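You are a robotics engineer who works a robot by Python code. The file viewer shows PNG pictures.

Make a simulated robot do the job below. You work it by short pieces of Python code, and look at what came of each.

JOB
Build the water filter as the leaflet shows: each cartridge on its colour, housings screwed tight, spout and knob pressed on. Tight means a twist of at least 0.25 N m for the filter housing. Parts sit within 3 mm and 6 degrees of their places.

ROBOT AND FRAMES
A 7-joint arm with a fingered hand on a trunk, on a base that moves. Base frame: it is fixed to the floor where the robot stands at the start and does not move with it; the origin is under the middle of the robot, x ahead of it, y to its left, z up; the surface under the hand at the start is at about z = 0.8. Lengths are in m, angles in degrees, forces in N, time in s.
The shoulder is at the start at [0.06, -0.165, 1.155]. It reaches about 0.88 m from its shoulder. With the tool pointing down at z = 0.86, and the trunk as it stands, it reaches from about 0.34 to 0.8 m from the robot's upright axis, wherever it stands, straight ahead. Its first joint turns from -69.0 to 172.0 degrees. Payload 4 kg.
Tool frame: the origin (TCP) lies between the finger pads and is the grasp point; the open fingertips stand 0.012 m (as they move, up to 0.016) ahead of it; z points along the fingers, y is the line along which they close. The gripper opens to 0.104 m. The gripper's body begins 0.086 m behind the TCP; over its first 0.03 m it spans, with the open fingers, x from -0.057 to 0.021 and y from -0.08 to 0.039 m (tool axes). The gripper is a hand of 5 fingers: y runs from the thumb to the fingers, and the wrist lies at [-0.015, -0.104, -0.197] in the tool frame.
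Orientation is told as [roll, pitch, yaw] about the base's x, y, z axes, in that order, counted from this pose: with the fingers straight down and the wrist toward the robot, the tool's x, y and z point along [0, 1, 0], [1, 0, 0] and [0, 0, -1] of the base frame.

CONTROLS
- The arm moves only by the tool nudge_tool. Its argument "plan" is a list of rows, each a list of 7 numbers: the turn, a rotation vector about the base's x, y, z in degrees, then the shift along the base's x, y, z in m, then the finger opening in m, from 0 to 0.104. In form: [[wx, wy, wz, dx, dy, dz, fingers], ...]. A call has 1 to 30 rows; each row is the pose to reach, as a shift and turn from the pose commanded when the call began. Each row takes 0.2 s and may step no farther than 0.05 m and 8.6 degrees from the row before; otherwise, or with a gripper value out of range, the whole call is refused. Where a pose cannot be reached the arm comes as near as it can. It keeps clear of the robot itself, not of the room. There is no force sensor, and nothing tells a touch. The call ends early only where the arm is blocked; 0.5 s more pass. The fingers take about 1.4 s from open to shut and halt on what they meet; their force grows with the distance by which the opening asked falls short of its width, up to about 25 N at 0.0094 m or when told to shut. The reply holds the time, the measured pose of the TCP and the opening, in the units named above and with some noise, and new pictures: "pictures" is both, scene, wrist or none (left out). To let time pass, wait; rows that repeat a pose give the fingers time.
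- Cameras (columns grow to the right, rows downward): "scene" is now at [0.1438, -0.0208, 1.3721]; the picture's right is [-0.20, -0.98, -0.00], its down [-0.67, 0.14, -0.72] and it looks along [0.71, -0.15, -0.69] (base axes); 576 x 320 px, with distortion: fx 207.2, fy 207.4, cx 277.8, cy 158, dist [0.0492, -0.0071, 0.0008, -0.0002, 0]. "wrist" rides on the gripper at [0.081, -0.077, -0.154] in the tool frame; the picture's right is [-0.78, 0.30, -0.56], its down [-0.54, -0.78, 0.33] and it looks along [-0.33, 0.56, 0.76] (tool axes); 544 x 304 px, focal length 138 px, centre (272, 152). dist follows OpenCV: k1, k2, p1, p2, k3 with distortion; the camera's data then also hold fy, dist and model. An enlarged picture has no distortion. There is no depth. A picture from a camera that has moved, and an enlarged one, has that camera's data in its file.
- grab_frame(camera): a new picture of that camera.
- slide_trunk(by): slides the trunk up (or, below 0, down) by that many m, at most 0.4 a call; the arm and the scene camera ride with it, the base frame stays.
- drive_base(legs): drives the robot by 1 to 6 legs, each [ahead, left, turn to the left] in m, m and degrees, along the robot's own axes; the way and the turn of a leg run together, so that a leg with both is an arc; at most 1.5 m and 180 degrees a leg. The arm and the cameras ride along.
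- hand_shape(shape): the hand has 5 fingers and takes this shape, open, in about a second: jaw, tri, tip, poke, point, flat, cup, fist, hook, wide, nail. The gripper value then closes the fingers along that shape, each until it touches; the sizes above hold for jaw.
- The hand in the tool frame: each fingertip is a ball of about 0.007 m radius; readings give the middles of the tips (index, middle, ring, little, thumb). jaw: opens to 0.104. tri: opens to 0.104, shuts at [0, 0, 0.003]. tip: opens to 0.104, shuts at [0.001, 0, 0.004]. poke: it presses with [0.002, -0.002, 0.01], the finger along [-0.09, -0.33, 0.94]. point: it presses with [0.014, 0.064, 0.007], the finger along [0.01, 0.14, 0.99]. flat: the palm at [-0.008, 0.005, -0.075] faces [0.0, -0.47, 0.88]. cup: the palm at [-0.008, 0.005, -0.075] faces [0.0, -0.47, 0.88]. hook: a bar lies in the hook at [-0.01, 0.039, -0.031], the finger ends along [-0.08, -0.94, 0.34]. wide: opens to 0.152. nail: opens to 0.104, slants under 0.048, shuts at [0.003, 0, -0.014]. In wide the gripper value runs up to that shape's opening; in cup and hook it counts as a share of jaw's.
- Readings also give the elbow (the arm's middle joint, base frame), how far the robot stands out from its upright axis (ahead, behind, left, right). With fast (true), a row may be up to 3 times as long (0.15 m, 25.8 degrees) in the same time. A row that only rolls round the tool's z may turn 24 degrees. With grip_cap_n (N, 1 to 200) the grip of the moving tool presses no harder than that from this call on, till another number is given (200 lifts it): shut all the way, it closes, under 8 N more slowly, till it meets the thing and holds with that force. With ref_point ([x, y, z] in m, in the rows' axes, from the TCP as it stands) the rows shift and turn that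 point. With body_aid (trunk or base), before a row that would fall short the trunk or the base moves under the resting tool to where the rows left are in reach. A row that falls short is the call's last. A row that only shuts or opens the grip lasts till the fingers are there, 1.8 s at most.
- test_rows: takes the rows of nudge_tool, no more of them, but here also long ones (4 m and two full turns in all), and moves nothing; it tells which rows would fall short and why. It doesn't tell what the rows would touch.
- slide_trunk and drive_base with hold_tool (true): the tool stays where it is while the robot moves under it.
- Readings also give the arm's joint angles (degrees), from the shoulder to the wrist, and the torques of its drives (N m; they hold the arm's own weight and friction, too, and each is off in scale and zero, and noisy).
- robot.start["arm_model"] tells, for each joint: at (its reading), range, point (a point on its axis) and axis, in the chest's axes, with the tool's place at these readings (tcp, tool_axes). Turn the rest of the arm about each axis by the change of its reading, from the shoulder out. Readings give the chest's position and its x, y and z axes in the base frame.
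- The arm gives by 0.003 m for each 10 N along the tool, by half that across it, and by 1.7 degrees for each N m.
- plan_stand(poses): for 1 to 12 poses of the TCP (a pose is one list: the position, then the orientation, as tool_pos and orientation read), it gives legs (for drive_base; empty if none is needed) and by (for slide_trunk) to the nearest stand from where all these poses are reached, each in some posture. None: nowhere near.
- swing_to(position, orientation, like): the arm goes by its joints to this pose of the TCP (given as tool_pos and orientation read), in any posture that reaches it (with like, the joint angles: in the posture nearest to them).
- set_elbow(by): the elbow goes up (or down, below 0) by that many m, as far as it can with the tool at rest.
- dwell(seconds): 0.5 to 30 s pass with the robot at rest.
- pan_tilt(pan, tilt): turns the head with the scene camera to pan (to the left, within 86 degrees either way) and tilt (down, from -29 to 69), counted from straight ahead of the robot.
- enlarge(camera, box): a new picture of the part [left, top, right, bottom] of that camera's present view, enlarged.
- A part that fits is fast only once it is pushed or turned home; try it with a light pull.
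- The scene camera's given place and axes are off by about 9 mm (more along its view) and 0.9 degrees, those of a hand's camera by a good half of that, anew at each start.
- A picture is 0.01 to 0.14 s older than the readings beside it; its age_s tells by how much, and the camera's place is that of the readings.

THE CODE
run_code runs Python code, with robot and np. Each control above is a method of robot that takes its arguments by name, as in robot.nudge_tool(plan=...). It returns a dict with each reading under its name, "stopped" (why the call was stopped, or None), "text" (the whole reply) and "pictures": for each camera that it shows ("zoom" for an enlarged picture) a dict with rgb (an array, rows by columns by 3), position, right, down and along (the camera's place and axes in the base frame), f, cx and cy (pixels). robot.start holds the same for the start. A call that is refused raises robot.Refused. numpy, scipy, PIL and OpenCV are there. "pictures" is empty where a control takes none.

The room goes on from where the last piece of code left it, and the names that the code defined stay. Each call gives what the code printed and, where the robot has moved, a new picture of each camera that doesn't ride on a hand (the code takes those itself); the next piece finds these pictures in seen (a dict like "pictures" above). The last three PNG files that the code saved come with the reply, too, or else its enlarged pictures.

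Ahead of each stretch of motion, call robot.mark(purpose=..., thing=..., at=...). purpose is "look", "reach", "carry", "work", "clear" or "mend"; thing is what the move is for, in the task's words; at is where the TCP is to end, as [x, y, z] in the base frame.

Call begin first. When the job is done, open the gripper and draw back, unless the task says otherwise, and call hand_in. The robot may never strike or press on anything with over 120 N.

Request:
begin()

```text
The code runs in /workdir/runs/start0.
time_s: 0.0
tool_pos: [0.522, 0.0396, 1.1106]
orientation: [0.1, 0.1, 0.0]
width: 0.1037
shape: jaw
fingertips: [[0.0062, 0.0572, 0.0031], [-0.0107, 0.0585, 0.0043], [-0.0275, 0.0586, -0.0006], [-0.0427, 0.0569, -0.019], [-0.0001, -0.059, 0.002]]
joint angles: [95.8, 21.4, -69.4, 106.0, -116.5, 104.6, -104.2]
joint torques: [20.01, -1.74, 8.56, -0.51, -0.6, -0.19, 0.24]
elbow: [0.3796, -0.2677, 1.1944]
trunk travel left (down, up): [-0.65, 0.26]
robot x, y, heading: [0.0018, -0.0014, 0.3]
stands out: [0.596, 0.24, 0.24, 0.342]
chest position: [0.0038, -0.002, 1.1558]
chest axes: [[1.0, 0.0, -0.0029], [0.0, 1.0, 0.0015], [0.0029, -0.0015, 1.0]]
head pan, tilt: [-11.8, 43.4]
at 0 s; pictures: scene
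```

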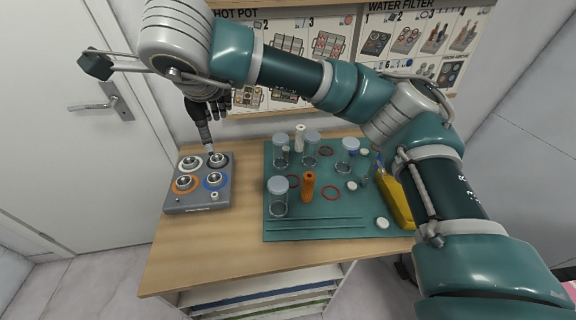

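```python
print(robot.start.keys())
print(robot.start['arm_model'])
import os
print(os.getcwd(), os.listdir('.'))
from PIL import Image
def save(p,name):
    Image.fromarray(p['rgb']).save(name)
r=robot.enlarge(camera='scene', box=[350,0,500,100]); print(r['text']); save(r['pictures']['zoom'],'z1.png')
r=robot.enlarge(camera='scene', box=[250,110,430,250]); save(r['pictures']['zoom'],'z2.png')
r=robot.enlarge(camera='scene', box=[150,130,260,225]); save(r['pictures']['zoom'],'z3.png')
print({k:v for k,v in r['pictures']['zoom'].items() if k!='rgb'}, r['pictures']['zoom']['rgb'].shape)
```

```text
dict_keys(['stopped', 'text', 'time_s', 'tool_pos', 'orientation', 'width', 'shape', 'fingertips', 'joint angles', 'joint torques', 'elbow', 'trunk travel left (down, up)', 'robot x, y, heading', 'stands out', 'chest position', 'chest axes', 'head pan, tilt', 'pictures', 'arm_model'])
{'at': [95.78, 21.43, -69.36, 106.02, -116.46, 104.63, -104.22], 'range': [[-66.0, 170.0], [-23.0, 147.0], [-147.0, 147.0], [2.0, 144.0], [-164.0, 164.0], [-115.0, 115.0], [-172.0, 172.0]], 'point': [[0.0567, -0.0933, 0.0002], [0.0567, -0.1633, 0.0003], [0.1511, -0.2005, 0.0102], [0.3776, -0.27, 0.041], [0.4007, -0.1761, 0.0801], [0.4086, 0.0281, 0.1547], [0.4419, 0.028, 0.1109]], 'axis': [[0.0, -1.0, 0.0015], [0.1035, -0.0015, -0.9946], [0.9258, -0.3653, 0.0969], [-0.225, -0.3268, 0.9179], [0.0363, 0.9386, 0.3431], [-0.7714, 0.2445, -0.5875], [0.6055, -0.0017, -0.7958]], 'slides': [False, False, False, False, False, False, False], 'tcp': [0.514, 0.0427, -0.0421], 'tool_axes': [[0.0001, 1.0, -0.0021], [1.0, 0.0, 0.0047], [0.0047, -0.0021, -1.0]]}
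/workdir/runs/start0 ['now.json', '.link', '.new', '.mark', '.shown', 'printed.txt', 'pics']
3.26 times; it has an f, cx and cy of its own
{'position': array([ 0.1438, -0.0208,  1.3721]), 'right': array([-2.046e-01, -9.788e-01, -9.000e-04]), 'down': array([-0.6748,  0.1417, -0.7243]), 'along': array([ 0.7091, -0.1476, -0.6895]), 'f': 701.7, 'cx': 530.5, 'cy': 94.5, 'age_s': 0.027} (320, 576, 3)
at 0 s; pictures: z1.png, z2.png, z3.png
```

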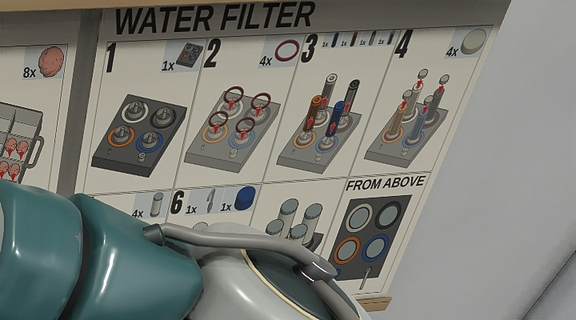

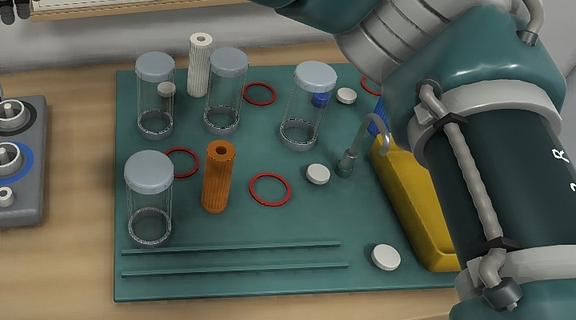

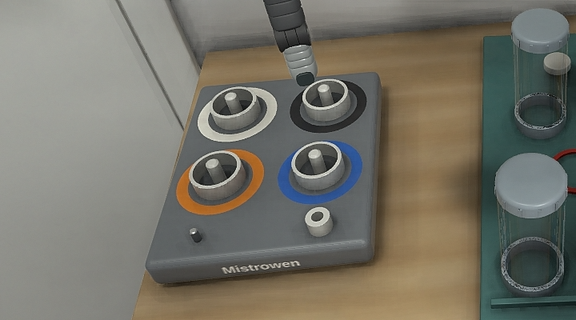

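```python
def zoom(box,name,cam='scene',scale=2):
    r=robot.enlarge(camera=cam, box=[int(b) for b in box]); p=r['pictures']['zoom']
    im=Image.fromarray(p['rgb'])
    if scale!=1: im=im.resize((im.width*scale,im.height*scale),Image.LANCZOS)
    im.save(name); return p
zoom([360,5,430,60],'z1.png');zoom([420,5,495,60],'z2.png');zoom([380,45,475,100],'z3.png')
```

```text
at 0 s; pictures: z1.png, z2.png, z3.png
```

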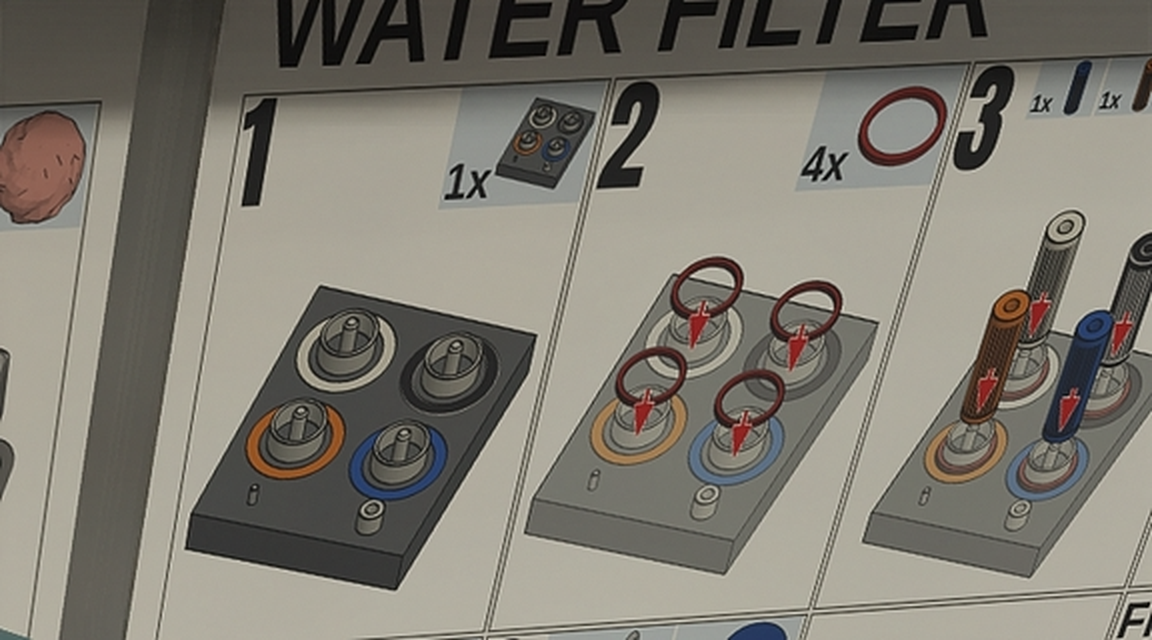

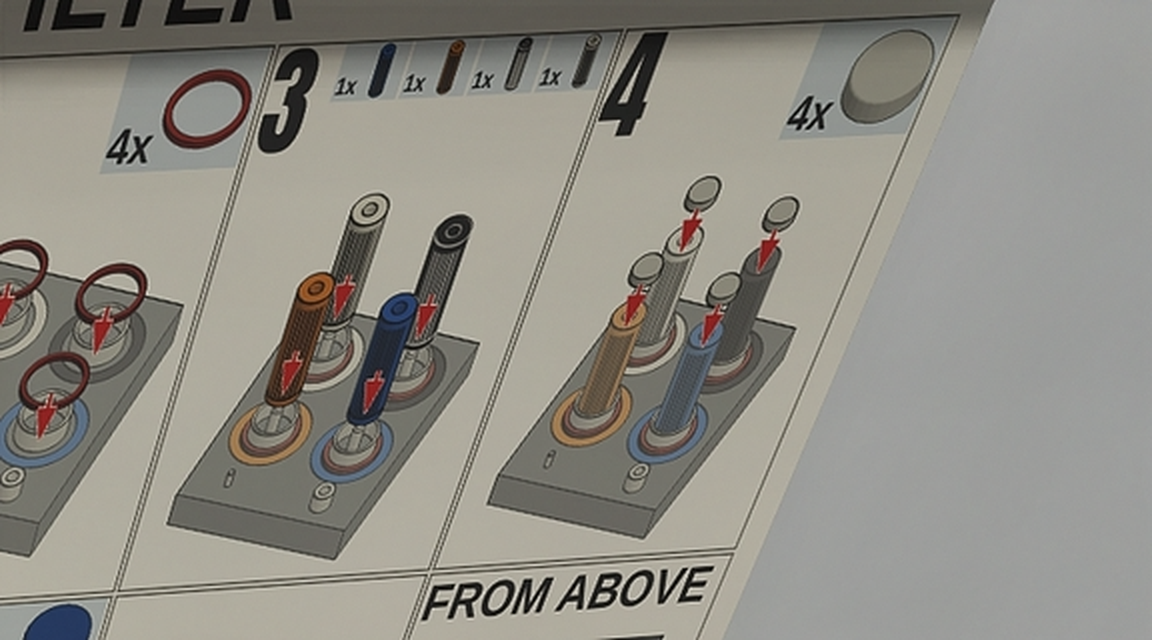

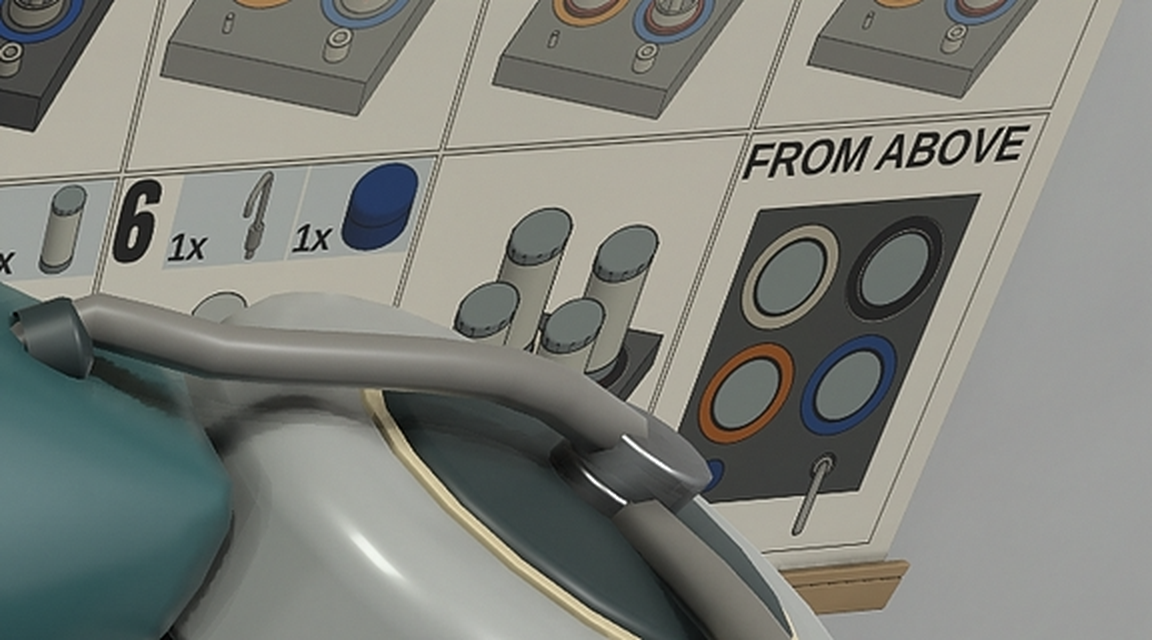

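```python
r=robot.grab_frame(camera='wrist'); p=r['pictures']['wrist']; print(r['text']); print({k:v for k,v in p.items() if k!='rgb'})
Image.fromarray(p['rgb']).resize((1088,608),Image.LANCZOS).save('z1.png')
zoom([255,115,345,185],'z2.png');zoom([325,125,425,235],'z3.png')
print({k:v for k,v in robot.start['pictures']['scene'].items() if k!='rgb'})
print(open('now.json').read()[:3000]); print(os.listdir('pics'))
```

```text
taken
{'position': array([0.4429, 0.1192, 1.2648]), 'right': array([ 0.2961, -0.7773,  0.555 ]), 'down': array([-0.7769, -0.5341, -0.3335]), 'along': array([ 0.5557, -0.3324, -0.762 ]), 'f': 138.0, 'cx': 272.0, 'cy': 152.0, 'age_s': 0.047}
{'position': array([ 0.1438, -0.0208,  1.3721]), 'right': array([-2.046e-01, -9.788e-01, -9.000e-04]), 'down': array([-0.6748,  0.1417, -0.7243]), 'along': array([ 0.7091, -0.1476, -0.6895]), 'f': 207.2, 'cx': 277.8, 'cy': 158.0, 'fy': 207.4, 'dist': array([ 0.0492, -0.0071,  0.0008, -0.0002,  0.    ]), 'model': 'radial', 'age_s': 0.027}
{"scene": "pics/001_scene"}
['001_scene.png', '007_zoom.json', '004_zoom.png', '000_scene.png', '003_zoom.json', '005_zoom.png', '002_zoom.json', '000_wrist.json', '000_scene.json', '007_zoom.png', '010_zoom.json', '008_wrist.png', '009_zoom.png', '000_wrist.png', '008_wrist.json', '006_zoom.json', '006_zoom.png', '004_zoom.json', '010_zoom.png', '003_zoom.png', '009_zoom.json', '002_zoom.png', '005_zoom.json', '001_scene.json']
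at 0 s; pictures: z1.png, z2.png, z3.png
```

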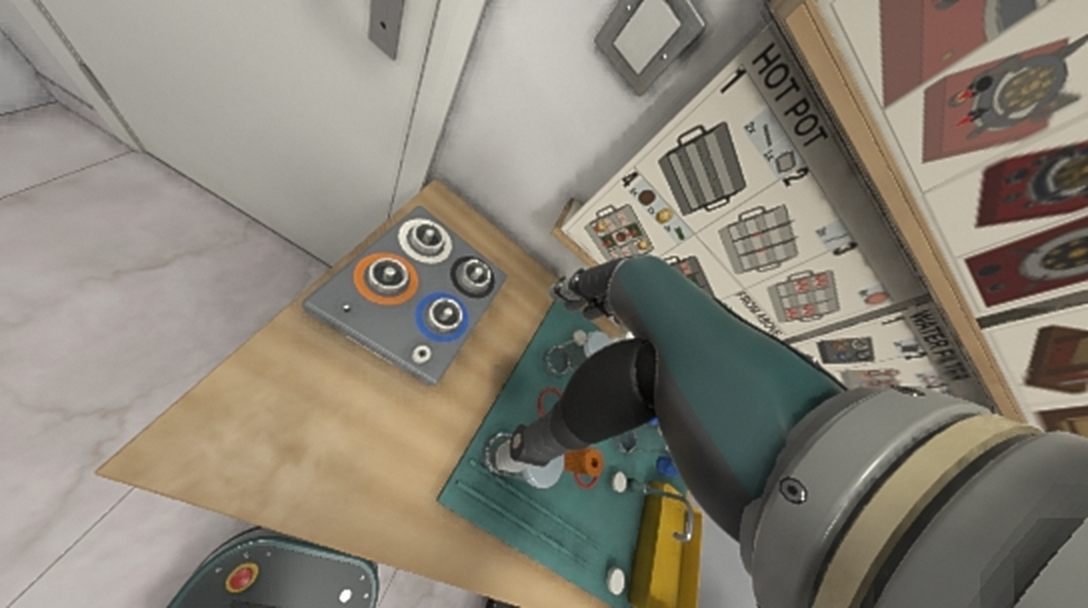

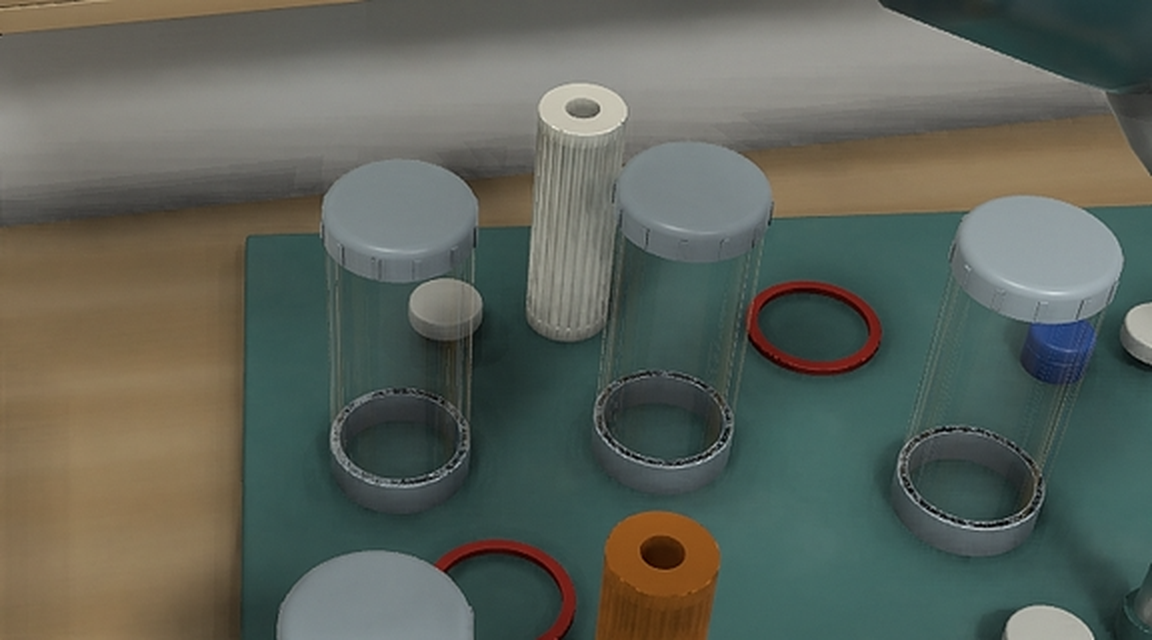

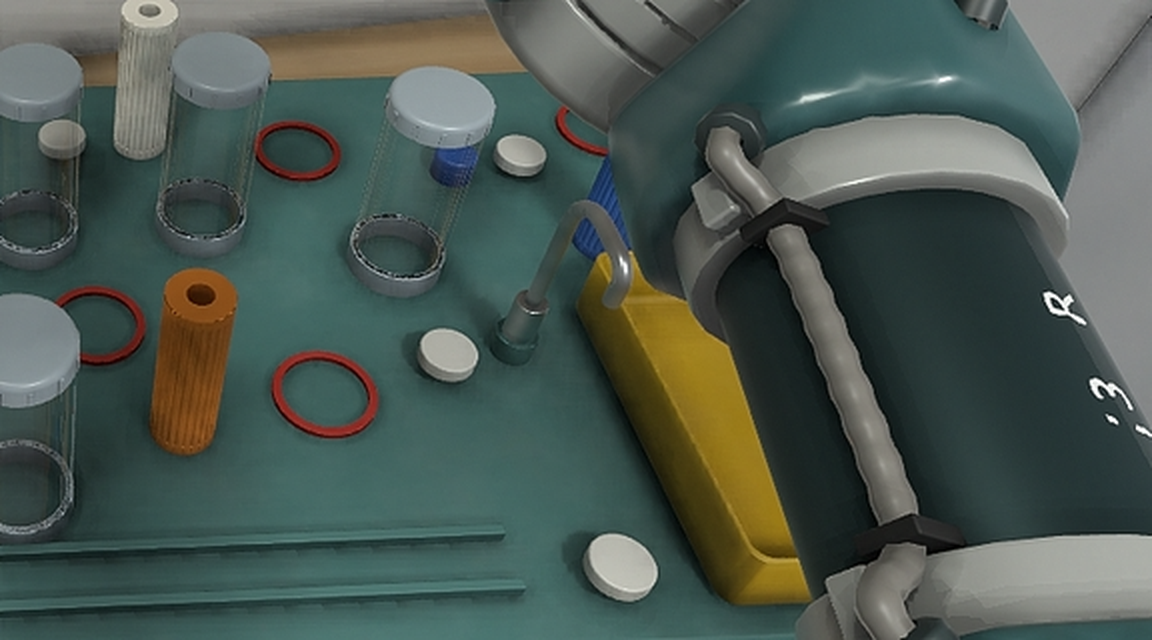

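```python
import cv2, pickle, json
from scipy.spatial.transform import Rotation as Rot
from scipy.optimize import least_squares
np.set_printoptions(precision=4,suppress=True,linewidth=160)
def camR(p): 
    R=np.array([p['right'],p['down'],p['along']]).T
    u,s,vt=np.linalg.svd(R); return u@vt
def ray(p,uv):
    if 'dist' in p:
        K=np.array([[p['f'],0,p['cx']],[0,p.get('fy',p['f']),p['cy']],[0,0,1]])
        x=cv2.undistortPoints(np.array([[uv]],float),K,np.array(p['dist'])).ravel()
    else: x=[(uv[0]-p['cx'])/p['f'],(uv[1]-p['cy'])/p['f']]
    d=camR(p)@np.array([x[0],x[1],1]); return np.array(p['position']),d/np.linalg.norm(d)
def onz(p,uv,z):
    o,d=ray(p,uv); return o+d*(z-o[2])/d[2]
def proj(p,X):
    X=np.atleast_2d(X); c=(X-np.array(p['position']))@camR(p)
    if 'dist' in p:
        K=np.array([[p['f'],0,p['cx']],[0,p.get('fy',p['f']),p['cy']],[0,0,1]])
        return cv2.projectPoints(c,np.zeros(3),np.zeros(3),K,np.array(p['dist']))[0].reshape(-1,2)
    return np.c_[p['f']*c[:,0]/c[:,2]+p['cx'],p['f']*c[:,1]/c[:,2]+p['cy']]
def tri(obs):
    A=np.zeros((3,3));b=np.zeros(3)
    for p,uv in obs:
        o,d=ray(p,uv);M=np.eye(3)-np.outer(d,d);A+=M;b+=M@o
    X=np.linalg.solve(A,b)
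    return X,[np.linalg.norm(np.cross(X-ray(p,uv)[0],ray(p,uv)[1])) for p,uv in obs]
s0=zoom([155,145,250,218],'z1.png'); w0=zoom([145,95,265,195],'z2.png',cam='wrist')
for p in (s0,w0): print({k:v for k,v in p.items() if k!='rgb'},p['rgb'].shape)
w1=zoom([260,170,380,304],'z3.png',cam='wrist')
```

```text
{'position': array([ 0.1438, -0.0208,  1.3721]), 'right': array([-0.2046, -0.9788, -0.0009]), 'down': array([-0.6748,  0.1417, -0.7243]), 'along': array([ 0.7091, -0.1476, -0.6895]), 'f': 913.4, 'cx': 615.3, 'cy': 57.3, 'age_s': 0.027} (320, 576, 3)
{'position': array([0.4429, 0.1192, 1.2648]), 'right': array([ 0.2961, -0.7773,  0.555 ]), 'down': array([-0.7769, -0.5341, -0.3335]), 'along': array([ 0.5557, -0.3324, -0.762 ]), 'f': 419.5, 'cx': 475.7, 'cy': 173.3, 'age_s': 0.047} (304, 544, 3)
at 0 s; pictures: z1.png, z2.png, z3.png
```

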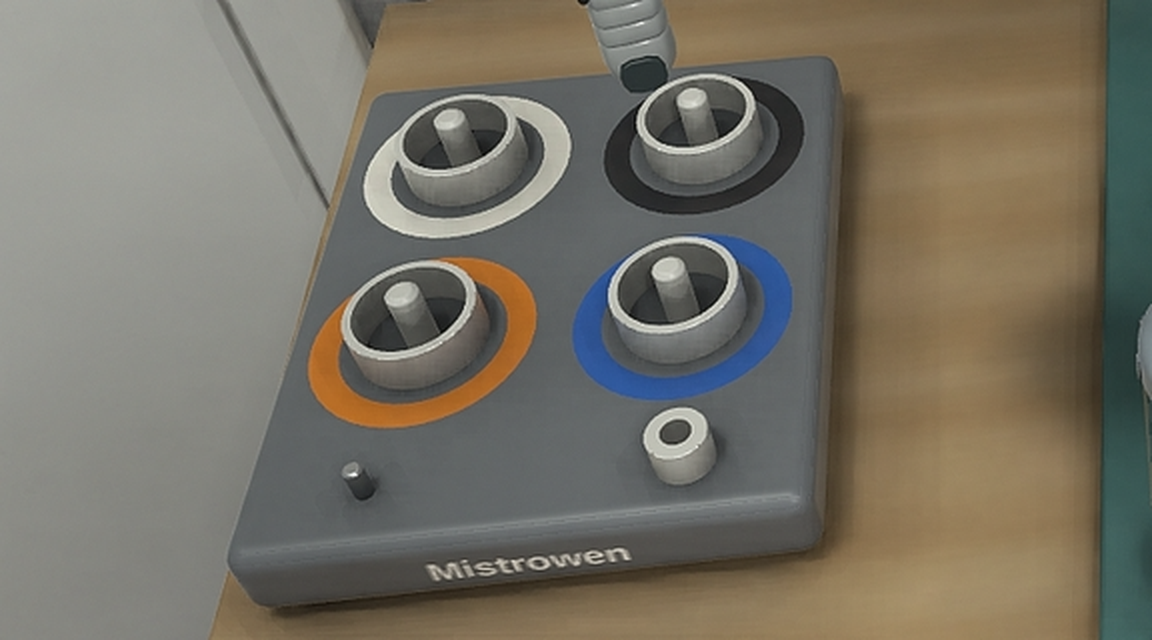

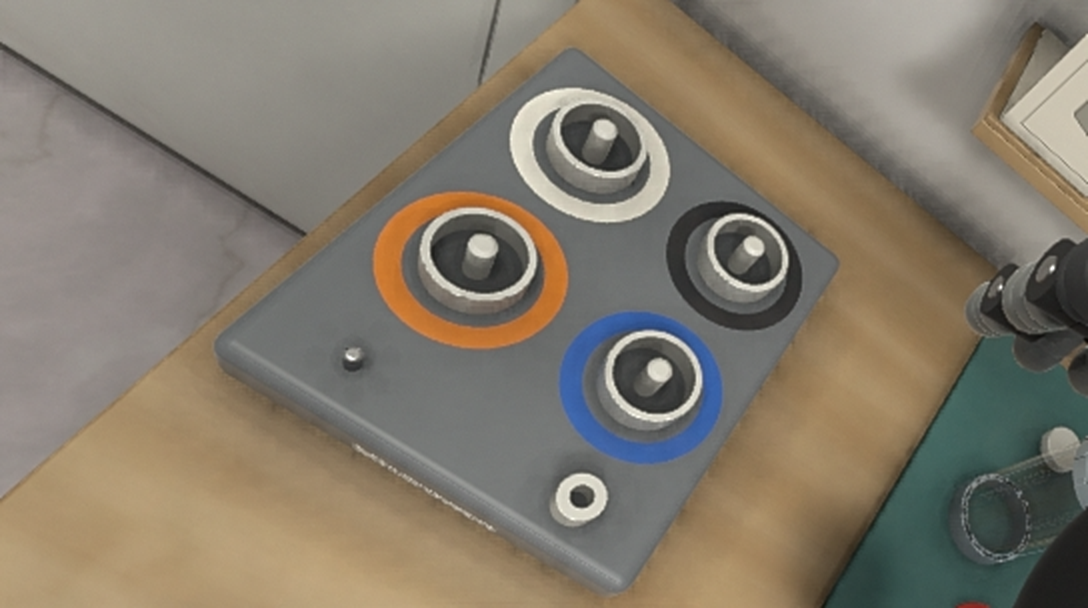

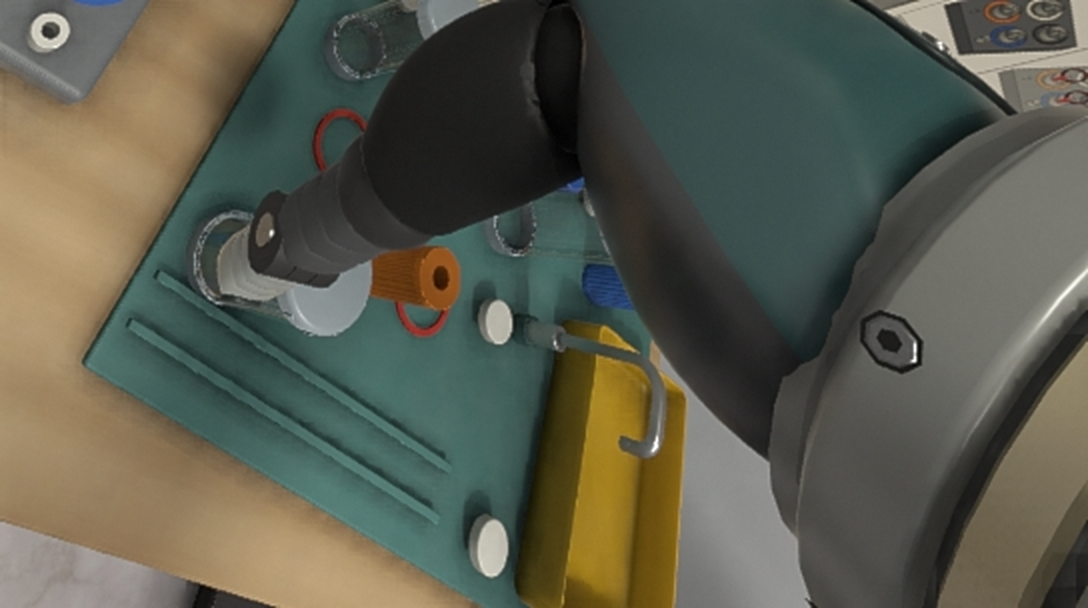

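```python
h=lambda u,v:(u/2-0.25,v/2-0.25)
pts={'white_pin':((451,118),(605,130)),'black_pin':((692,96),(754,246)),'orange_pin':((401,293),(482,245)),'blue_pin':((668,266),(659,368)),'knob_pin':((352,468),(353,354)),'spout_hole':((675,432),(582,496)),
'white_rim':((458,137),(598,140)),'black_rim':((696,114),(748,253)),'orange_rim':((411,311),(478,254)),'blue_rim':((674,285),(653,374)),
'white_disc':((467,167),(590,155)),'black_disc':((704,144),(734,266)),'orange_disc':((423,343),(471,270)),'blue_disc':((683,317),(641,387))}
for k,(a,b) in pts.items():
    X,e=tri([(s0,h(*a)),(w0,h(*b))]); print(k,X,np.round(e,4))
s1=zoom([255,115,345,185],'a.png');s2=zoom([325,125,425,235],'b.png')
for k,(a,b) in {'orange_top':((200,294),(441,277)),'cap1':((448,351),(497,321)),'cap2':((621,564),(490,545)),'ring':((325,394),(424,308))}.items():
    X,e=tri([(s2,h(*a)),(w1,h(*b))]); print(k,X,np.round(e,4))
os.remove('a.png');os.remove('b.png')
sc=robot.start['pictures']['scene']
for k,uv in {'tableFL':(137,295),'tableBL':(179,146),'matFL':(263,241),'matBL':(264,139),'tableF':(410,250)}.items(): print(k,onz(sc,uv,0.8))
```

```text
white_pin [0.7154 0.1738 0.876 ] [0.0001 0.0001]
black_pin [0.7055 0.0806 0.8788] [0.0003 0.0003]
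orange_pin [0.6258 0.1827 0.8749] [0.0001 0.0001]
blue_pin [0.6173 0.0891 0.8768] [0.0003 0.0003]
knob_pin [0.5599 0.1947 0.8627] [0. 0.]
spout_hole [0.5503 0.0877 0.866 ] [0.0002 0.0002]
white_rim [0.7152 0.1744 0.8655] [0.0005 0.0005]
black_rim [0.7057 0.0807 0.8691] [0. 0.]
orange_rim [0.6261 0.1828 0.8643] [0.0004 0.0004]
blue_rim [0.6179 0.0892 0.8659] [0.0002 0.0002]
white_disc [0.7154 0.1753 0.8489] [0.0002 0.0002]
black_disc [0.7047 0.0814 0.8526] [0.0008 0.0008]
orange_disc [0.6247 0.1833 0.848 ] [0.0003 0.0003]
blue_disc [0.6156 0.0894 0.8501] [0.0005 0.0005]
orange_top [ 0.5081 -0.1867  0.932 ] [0.0009 0.0009]
cap1 [ 0.5155 -0.3433  0.8376] [0.0027 0.0027]
cap2 [ 0.3787 -0.3669  0.8353] [0.0023 0.0023]
ring [ 0.5022 -0.2648  0.8367] [0.0029 0.0029]
tableFL [0.3497 0.2696 0.8   ]
tableBL [0.8898 0.2495 0.8   ]
matFL [ 0.4108 -0.0337  0.8   ]
matBL [ 0.8641 -0.1084  0.8   ]
tableF [ 0.3095 -0.4173  0.8   ]
at 0 s; pictures: 014_zoom.png, 015_zoom.png
```

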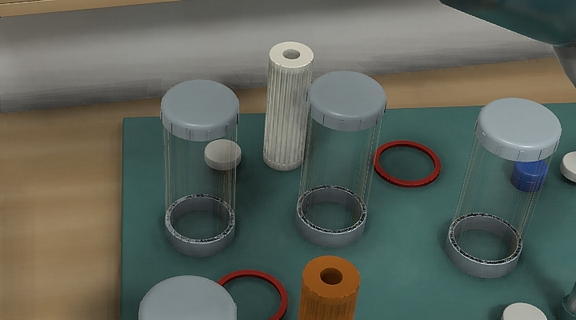

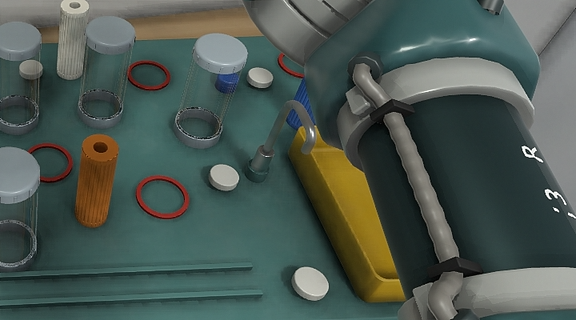

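```python
import time
AM=robot.start['arm_model']
Q0=np.array(AM['at']);RNG=np.array(AM['range']);PT=np.array(AM['point']);AX=np.array(AM['axis']);AX/=np.linalg.norm(AX,axis=1)[:,None]
T0=np.eye(4);T0[:3,3]=AM['tcp'];u,s,vt=np.linalg.svd(np.array(AM['tool_axes']).T);T0[:3,:3]=u@vt
RD=np.array([[0,1,0],[1,0,0],[0,0,-1.]]).T
def rodr(a,t):
    K=np.array([[0,-a[2],a[1]],[a[2],0,-a[0]],[-a[1],a[0],0]]);return np.eye(3)+np.sin(t)*K+(1-np.cos(t))*K@K
def fk(q,chest=np.array([0.0038,-0.002,1.1558]),full=False):
    R=np.eye(3);t=np.array(chest,float).copy();P=[];A=[]
    for i in range(7):
        P.append(R@PT[i]+t);A.append(R@AX[i])
        Ri=rodr(AX[i],np.radians(q[i]-Q0[i]));t=t+R@(PT[i]-Ri@PT[i]);R=R@Ri
    p=R@T0[:3,3]+t;Rt=R@T0[:3,:3]
    return (p,Rt,np.array(P),np.array(A)) if full else (p,Rt)
def Rrpy(o): return Rot.from_euler('xyz',o,degrees=True).as_matrix()@RD
def rpy(R): return Rot.from_matrix(R@RD.T).as_euler('xyz',degrees=True)
def ik(p,R,q0,chest=np.array([0.0038,-0.002,1.1558]),it=60):
    q=np.array(q0,float)
    for k in range(it):
        pp,RR,P,A=fk(q,chest,True)
        e=np.r_[p-pp,0.2*Rot.from_matrix(R@RR.T).as_rotvec()]
        if np.linalg.norm(e)<1e-4: break
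        J=np.vstack([np.cross(A,pp-P).T,0.2*A.T]); free=np.ones(7,bool)
        for _ in range(3):
            Jf=J*free; dq=np.degrees(Jf.T@np.linalg.solve(Jf@Jf.T+1e-4*np.eye(6),e))
            bad=((q<=RNG[:,0]+1e-6)&(dq<0))|((q>=RNG[:,1]-1e-6)&(dq>0))
            if not bad.any(): break
            free&=~bad
        m=np.abs(dq).max()
        if m>10: dq*=10/m
        q=np.clip(q+dq,RNG[:,0],RNG[:,1])
    return q,np.linalg.norm(e)
_,_,P,A=fk(Q0,full=True);print(P); print(np.linalg.norm(P[3]-P[1]),np.linalg.norm(P[5]-P[3]))
def yawrange(p,chest,y0=20):
    q,e=ik(np.array(p),Rrpy([0,0,y0]),Q0,chest,200)
    if e>1e-3: return None
    out=[]
    for sg in (-1,1):
        qq=q.copy();y=y0
        while abs(y)<300:
            q2,e=ik(np.array(p),Rrpy([0,0,y+5*sg]),qq,chest)
            if e>1e-3: break
            qq=q2;y+=5*sg
        out.append(y)
    return out
for ch in ([0,0,1.156],[0.06,0,1.156],[0.06,0.1,1.156],[0.06,0.1,1.25],[0.06,0.2,1.25]):
    print(ch,[yawrange(p,np.array(ch)) for p in ([0.715,0.175,0.96],[0.617,0.089,0.96],[0.715,0.175,0.85])])
# rough places of the parts
for k,(p,uv,z) in {'H1':(s1,(400,455),0.83),'H2':(s1,(663,440),0.83),'H3':(s1,(968,495),0.83),'white':(s1,(566,318),0.825),'capA':(s1,(445,305),0.833),'ringA':(s1,(815,327),0.827),'knob':(s1,(1055,360),0.825),
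 'ringB':(s2,(97,324),0.827),'ringC':(s2,(325,394),0.827),'ringD':(s2,(595,130),0.827),'capB':(s2,(520,153),0.833),'capC':(s2,(448,351),0.833),'capD':(s2,(621,564),0.833),'spout':(s2,(513,350),0.825),'blue':(s2,(596,240),0.825),'orange':(s2,(184,428),0.825),'H4':(s2,(18,497),0.83)}.items():
    print(k,onz(p,h(*uv),z))
```

```text
[[ 0.0605 -0.0953  1.156 ]
 [ 0.0605 -0.1653  1.1561]
 [ 0.1549 -0.2025  1.166 ]
 [ 0.3814 -0.272   1.1968]
 [ 0.4045 -0.1781  1.2359]
 [ 0.4124  0.0261  1.3105]
 [ 0.4457  0.026   1.2667]]
0.340614430111233 0.32054999610045243
[0, 0, 1.156] [[-15, 35], [-90, 50], [-10, 35]]
[0.06, 0, 1.156] [[-40, 45], [-125, 60], [-35, 45]]
[0.06, 0.1, 1.156] [[-80, 45], [-300, 50], [-75, 45]]
[0.06, 0.1, 1.25] [[-75, 45], [-300, 55], [-60, 45]]
[0.06, 0.2, 1.25] [[-100, 40], [-300, 45], [-85, 40]]
H1 [ 0.6642 -0.1398  0.83  ]
H2 [ 0.6507 -0.2453  0.83  ]
H3 [ 0.5971 -0.3526  0.83  ]
white [ 0.7359 -0.2295  0.825 ]
capA [ 0.7462 -0.1776  0.833 ]
ringA [ 0.706  -0.3323  0.827 ]
knob [ 0.6672 -0.4254  0.825 ]
ringB [ 0.5862 -0.161   0.827 ]
ringC [ 0.5113 -0.2719  0.827 ]
ringD [ 0.6842 -0.5395  0.827 ]
capB [ 0.6672 -0.4723  0.833 ]
capC [ 0.5213 -0.3487  0.833 ]
capD [ 0.3815 -0.3707  0.833 ]
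spout [ 0.5199 -0.3904  0.825 ]
blue [ 0.5901 -0.4848  0.825 ]
orange [ 0.5069 -0.1892  0.825 ]
H4 [ 0.4802 -0.0916  0.83  ]
at 0 s; pictures: none, as the robot has not moved
```

```python
CAMW={'scene':(576,320),'wrist':(544,304)}
def box_at(full,X,fac=6):
    uv=proj(full,X)[0];H,W=full['rgb'].shape[:2];w=W/fac;hh=H/fac
    l=min(max(uv[0]-w/2,0),W-w);t=min(max(uv[1]-hh/2,0),H-hh)
    return [int(round(l)),int(round(t)),int(round(l+w)),int(round(t+hh))]
a=zoom(box_at(sc,[0.60,0.10,0.86],9),'z1.png');b=zoom(box_at(sc,[0.52,-0.39,0.87],5),'z2.png');c=zoom(box_at(sc,[0.51,-0.22,0.86],6),'z3.png')
for p in (a,b,c): print({k:v for k,v in p.items() if k!='rgb'})
```

```text
{'position': array([ 0.1438, -0.0208,  1.3721]), 'right': array([-0.2046, -0.9788, -0.0009]), 'down': array([-0.6748,  0.1417, -0.7243]), 'along': array([ 0.7091, -0.1476, -0.6895]), 'f': 1892.2, 'cx': 892.5, 'cy': -71.2, 'age_s': 0.027}
{'position': array([ 0.1438, -0.0208,  1.3721]), 'right': array([-0.2046, -0.9788, -0.0009]), 'down': array([-0.6748,  0.1417, -0.7243]), 'along': array([ 0.7091, -0.1476, -0.6895]), 'f': 1040.7, 'cx': -152.0, 'cy': 70.1, 'age_s': 0.027}
{'position': array([ 0.1438, -0.0208,  1.3721]), 'right': array([-0.2046, -0.9788, -0.0009]), 'down': array([-0.6748,  0.1417, -0.7243]), 'along': array([ 0.7091, -0.1476, -0.6895]), 'f': 1234.4, 'cx': 56.5, 'cy': -23.7, 'age_s': 0.027}
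at 0 s; pictures: z1.png, z2.png, z3.png
```

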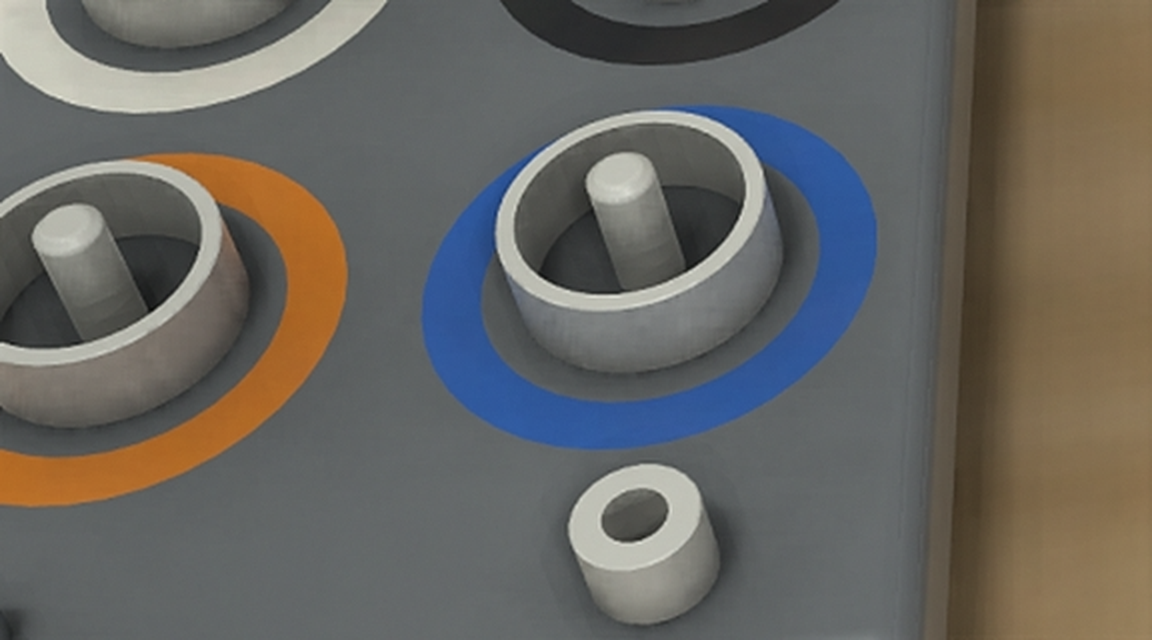

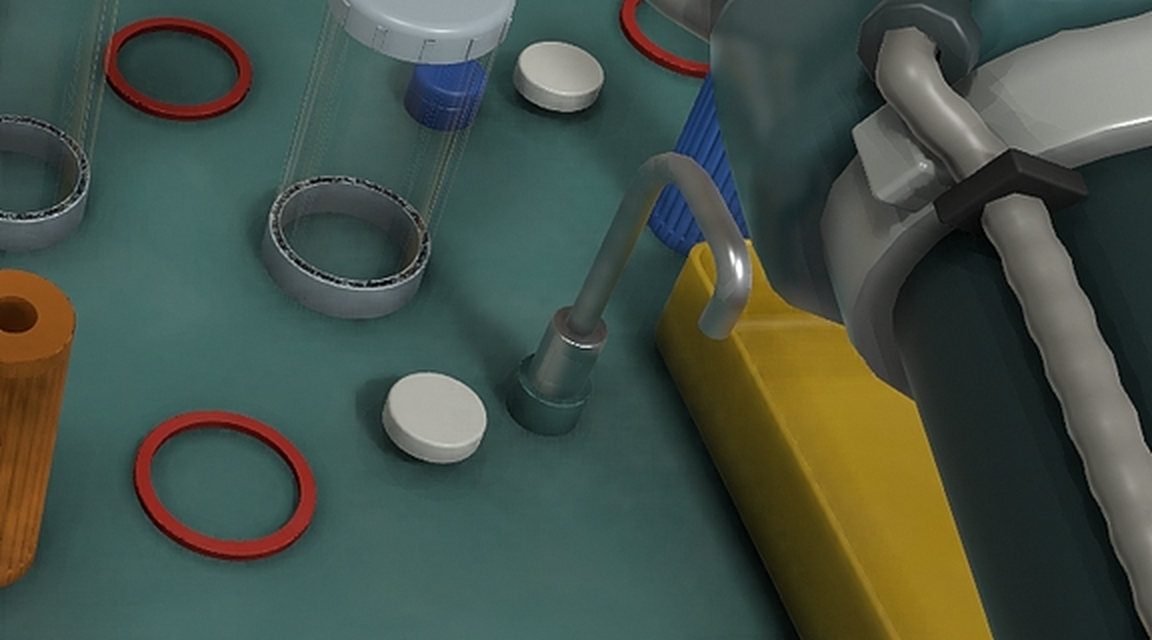

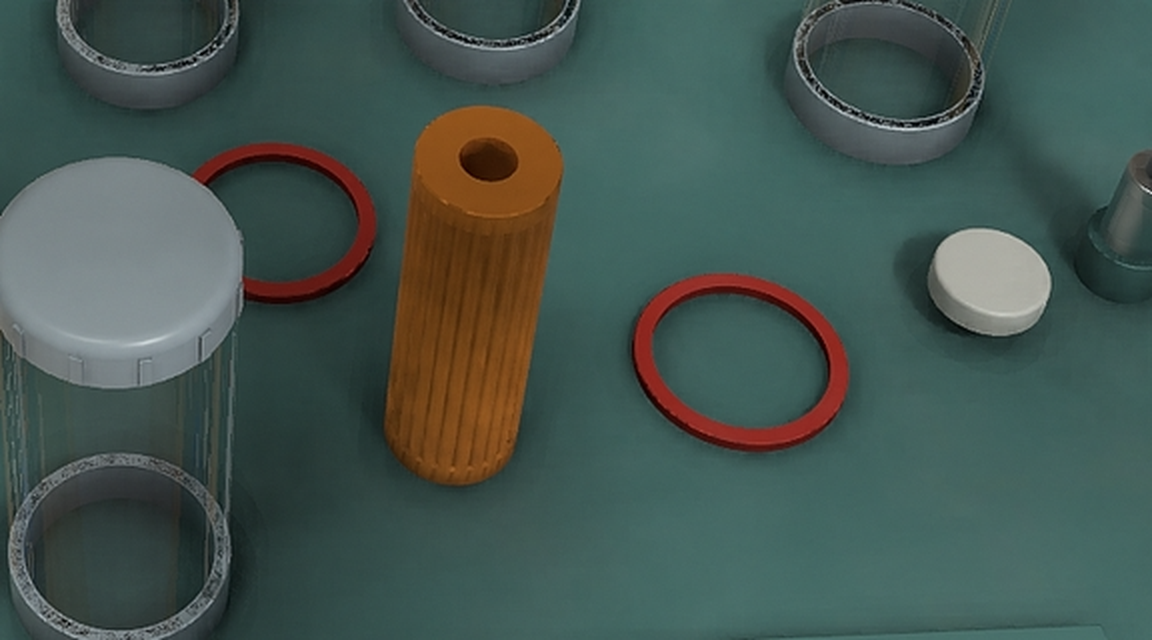

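```python
from scipy.ndimage import map_coordinates, gaussian_filter
CAL={'scene':np.zeros(6),'wrist':np.zeros(6)}
def cor(p,cal=None):
    cal=CAL if cal is None else cal
    d=cal[p['cam']];R=camR(p);R2=R@Rot.from_rotvec(d[:3]).as_matrix()
    q=dict(p);q['position']=np.array(p['position'])+R@d[3:];q['right'],q['down'],q['along']=R2.T;return q
def tag(p,cam): p['cam']=cam;return p
for p in (s0,s1,s2,a,b,c,sc): tag(p,'scene')
for p in (w0,w1): tag(p,'wrist')
sA,sB,sC=a,b,c
def circ(C,r,th,n=None):
    if n is None: e1,e2=np.array([1.,0,0]),np.array([0,1.,0])
    else:
        n=np.array(n)/np.linalg.norm(n);e1=np.cross([0,1,0],n);e1/=np.linalg.norm(e1);e2=np.cross(n,e1)
    return np.array(C)+r*(np.outer(np.cos(th),e1)+np.outer(np.sin(th),e2))
def chan(p,kind):
    I=p['rgb'].astype(float);R_,G,B=I[...,0],I[...,1],I[...,2]
    return {'lum':I.mean(2),'dark':-I.mean(2),'red':R_-G,'blue':B-R_,'orange':R_-B}[kind]
def edges(p,C,r,kind,sign,w=4,arc=None,n=None,N=120,thr=4):
    """edge points of a circle; sign=+1: channel is high inside; arc in degrees relative to the direction toward the camera"""
    q=cor(p);a0=np.arctan2(q['position'][1]-C[1],q['position'][0]-C[0])
    th=a0+(np.linspace(0,2*np.pi,N,endpoint=False) if arc is None else np.radians(np.linspace(arc[0],arc[1],max(8,int(N*(arc[1]-arc[0])/360)))))
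    uv=proj(q,circ(C,r,th,n));t=proj(q,circ(C,r,th+0.01,n))-uv;t/=np.linalg.norm(t,axis=1)[:,None]
    nn=np.c_[t[:,1],-t[:,0]];o=proj(q,circ(C,r*1.05,th,n))-uv;nn*=np.sign((nn*o).sum(1))[:,None]
    I=gaussian_filter(chan(p,kind),0.7);s=np.arange(-w-1,w+1.01,0.25);H,W=I.shape
    P=uv[:,None,:]+s[None,:,None]*nn[:,None,:]
    V=map_coordinates(I,[P[...,1]-OFF,P[...,0]-OFF],order=1,mode='nearest');G=-sign*(V[:,4:]-V[:,:-4]);ss=s[2:-2]
    k=G.argmax(1);out=[]
    for i,j in enumerate(k):
        if j==0 or j==len(ss)-1 or G[i,j]<thr or not(3<uv[i,0]<W-3 and 3<uv[i,1]<H-3): continue
        lo,hi=max(j-4,0),min(j+5,len(ss));g=np.clip(G[i,lo:hi]-0.5*G[i,j],0,None)
        out.append(uv[i]+nn[i]*(g@ss[lo:hi])/g.sum())
    return np.array(out).reshape(-1,2)
OFF=0.5   # pixel i has its middle at i+0.5
def cres(q,E,C,r,n=None):
    R=camR(q);n=np.array([0,0,1.]) if n is None else np.array(n)/np.linalg.norm(n)
    def rad(E):
        d=np.c_[(E[:,0]-q['cx'])/q['f'],(E[:,1]-q['cy'])/q['f'],np.ones(len(E))]@R.T
        X=q['position']+d*(((np.array(C)-q['position'])@n)/(d@n))[:,None];return np.linalg.norm(X-C,axis=1)
    r0=rad(E);g=np.hypot(rad(E+[0.05,0])-r0,rad(E+[0,0.05])-r0)/0.05
    return (r0-r)/g
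def fitc(p,C,r,kind,sign,ws=(6,3,2),arc=None,free='xyr',thr=4):
    v=dict(x=C[0],y=C[1],z=C[2],r=r);q=cor(p)
    for w in ws:
        E=edges(p,[v['x'],v['y'],v['z']],v['r'],kind,sign,w,arc,thr=thr)
        if len(E)<6: return None
        def f(x):
            u=dict(v);u.update(zip(free,x));return cres(q,E,np.array([u['x'],u['y'],u['z']]),u['r'])
        s=least_squares(f,[v[k] for k in free],loss='cauchy',f_scale=0.5,x_scale=0.001);v.update(zip(free,s.x))
    ok=np.abs(s.fun)<1.0
    return dict(C=np.array([v['x'],v['y'],v['z']]),r=v['r'],E=E[ok],rms=s.fun[ok].std(),n=int(ok.sum()))
def draw(p,items,name,scale=2,pts=()):
    im=np.array(Image.fromarray(p['rgb']).resize((p['rgb'].shape[1]*scale,p['rgb'].shape[0]*scale),Image.LANCZOS));q=cor(p)
    for it in items:
        uv=proj(q,circ(it[0],it[1],np.linspace(0,2*np.pi,48,endpoint=False),it[2] if len(it)>2 else None))*scale-0.5
        for u in uv: cv2.circle(im,(int(u[0]*16),int(u[1]*16)),14,(0,255,0),-1,cv2.LINE_AA,4)
    for X in pts:
        u=proj(q,X)[0]*scale-0.5;cv2.drawMarker(im,(int(round(u[0])),int(round(u[1]))),(255,0,255),cv2.MARKER_CROSS,12,1)
    Image.fromarray(im).save(name)
h=lambda u,v:(u/2,v/2)
S0={'white':[0.7154,0.175],'black':[0.705,0.081],'orange':[0.6252,0.183],'blue':[0.6165,0.0893]}
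KD={'white':'lum','black':'dark','orange':'orange','blue':'blue'}
for p,nm in ((s0,'z1.png'),(w0,'z2.png')):
    it=[]
    for k,xy in S0.items():
        for lab,z,r,kind,sg in (('do',0.85,0.0405,KD[k],1),('di',0.85,0.030,KD[k],-1),('ro',0.866,0.0232,'lum',1),('ri',0.866,0.020,'lum',-1)):
            F=fitc(p,xy+[z],r,kind,sg,ws=(4,2,2));print(k,lab,F['C'],round(F['r'],4),round(F['rms'],2),F['n']);it.append((F['C'],F['r']))
    draw(p,it,nm)
for lab,r,sg in (('o',0.029,1),('i',0.024,-1)):
    F=fitc(sC,[0.5113,-0.2719,0.827],r,'red',sg,ws=(8,3,2));print('ring',lab,F['C'],round(F['r'],4),round(F['rms'],2),F['n'])
```

```text
white do [0.7155 0.1741 0.85  ] 0.0401 0.22 105
white di [0.7154 0.1742 0.85  ] 0.0296 0.19 87
white ro [0.7164 0.1748 0.866 ] 0.0233 0.28 91
white ri [0.7168 0.1748 0.866 ] 0.0199 0.11 120
black do [0.7083 0.0808 0.85  ] 0.04 0.23 112
black di [0.7083 0.0808 0.85  ] 0.0299 0.17 86
black ro [0.7093 0.0812 0.866 ] 0.0234 0.14 120
black ri [0.7097 0.0812 0.866 ] 0.02 0.11 120
orange do [0.6247 0.1819 0.85  ] 0.04 0.23 108
orange di [0.6247 0.1819 0.85  ] 0.0297 0.17 85
orange ro [0.6255 0.1824 0.866 ] 0.0233 0.18 120
orange ri [0.6259 0.1826 0.866 ] 0.0199 0.12 120
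blue do [0.6174 0.0886 0.85  ] 0.0401 0.26 108
blue di [0.6174 0.0886 0.85  ] 0.0298 0.18 85
blue ro [0.6182 0.089  0.866 ] 0.0233 0.13 120
blue ri [0.6186 0.0891 0.866 ] 0.02 0.11 120
white do [0.7163 0.1737 0.85  ] 0.0403 0.08 120
white di [0.7165 0.1738 0.85  ] 0.0297 0.24 95
white ro [0.7165 0.1737 0.866 ] 0.0232 0.24 88
white ri [0.7172 0.1738 0.866 ] 0.0199 0.07 120
black do [0.7077 0.0801 0.85  ] 0.0398 0.09 120
black di [0.7078 0.0801 0.85  ] 0.03 0.16 80
black ro [0.7085 0.0799 0.866 ] 0.0236 0.12 120
black ri [0.7086 0.0799 0.866 ] 0.0198 0.09 120
orange do [0.6256 0.1818 0.85  ] 0.0401 0.11 120
orange di [0.6258 0.1818 0.85  ] 0.0299 0.24 97
orange ro [0.626  0.1819 0.866 ] 0.0234 0.19 120
orange ri [0.6262 0.1819 0.866 ] 0.0199 0.09 120
blue do [0.6171 0.0881 0.85  ] 0.04 0.13 120
blue di [0.6174 0.088  0.85  ] 0.0299 0.25 102
blue ro [0.6175 0.0879 0.866 ] 0.0234 0.14 120
blue ri [0.6178 0.0879 0.866 ] 0.0198 0.09 120
ring o [ 0.5123 -0.2725  0.827 ] 0.029 0.28 91
ring i [ 0.5125 -0.2725  0.827 ] 0.0239 0.27 87
at 0 s; pictures: z1.png, z2.png
```

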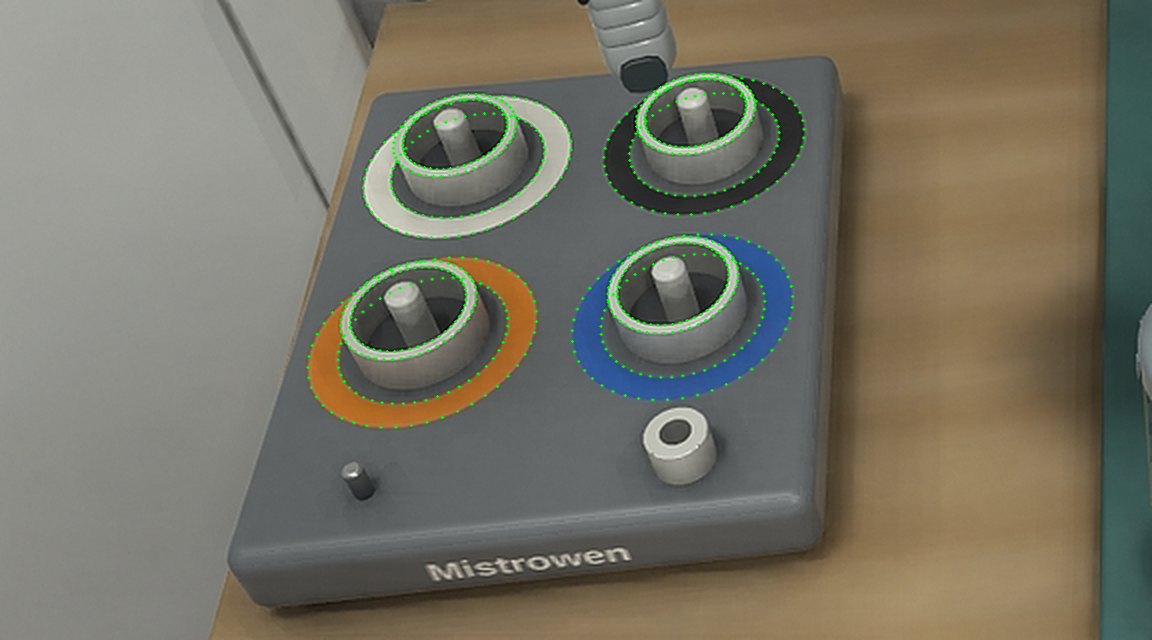

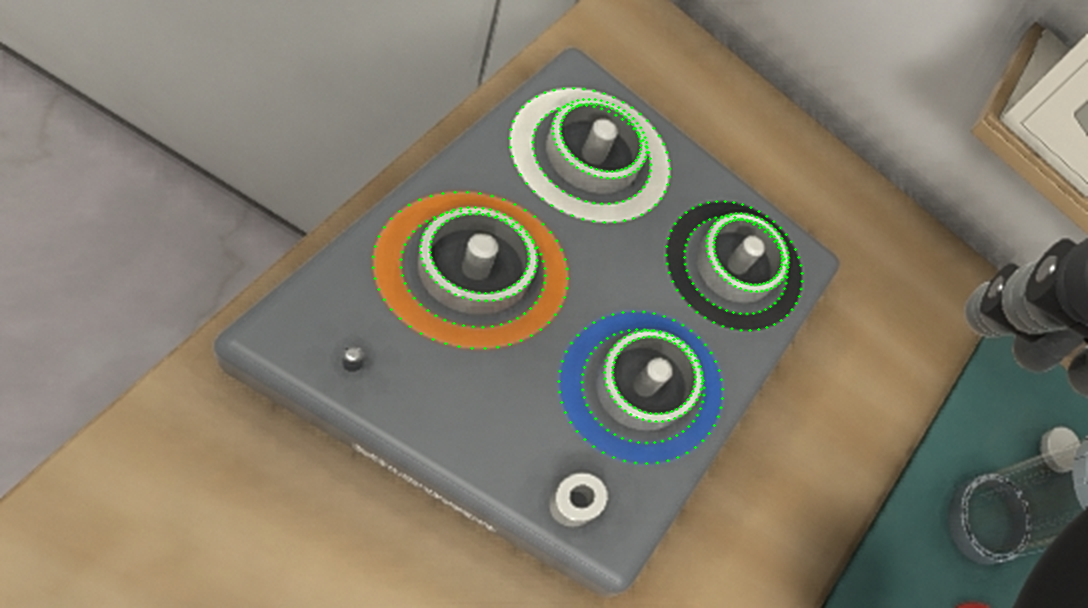

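```python
wf=tag(robot.grab_frame(camera='wrist')['pictures']['wrist'],'wrist')
za=tag(zoom([120,220,420,320],'z1.png'),'scene');zb=tag(zoom([30,190,290,304],'z2.png',cam='wrist'),'wrist');zc=tag(zoom([165,60,300,150],'z3.png'),'scene')
```

```text
at 0 s; pictures: z1.png, z2.png, z3.png
```

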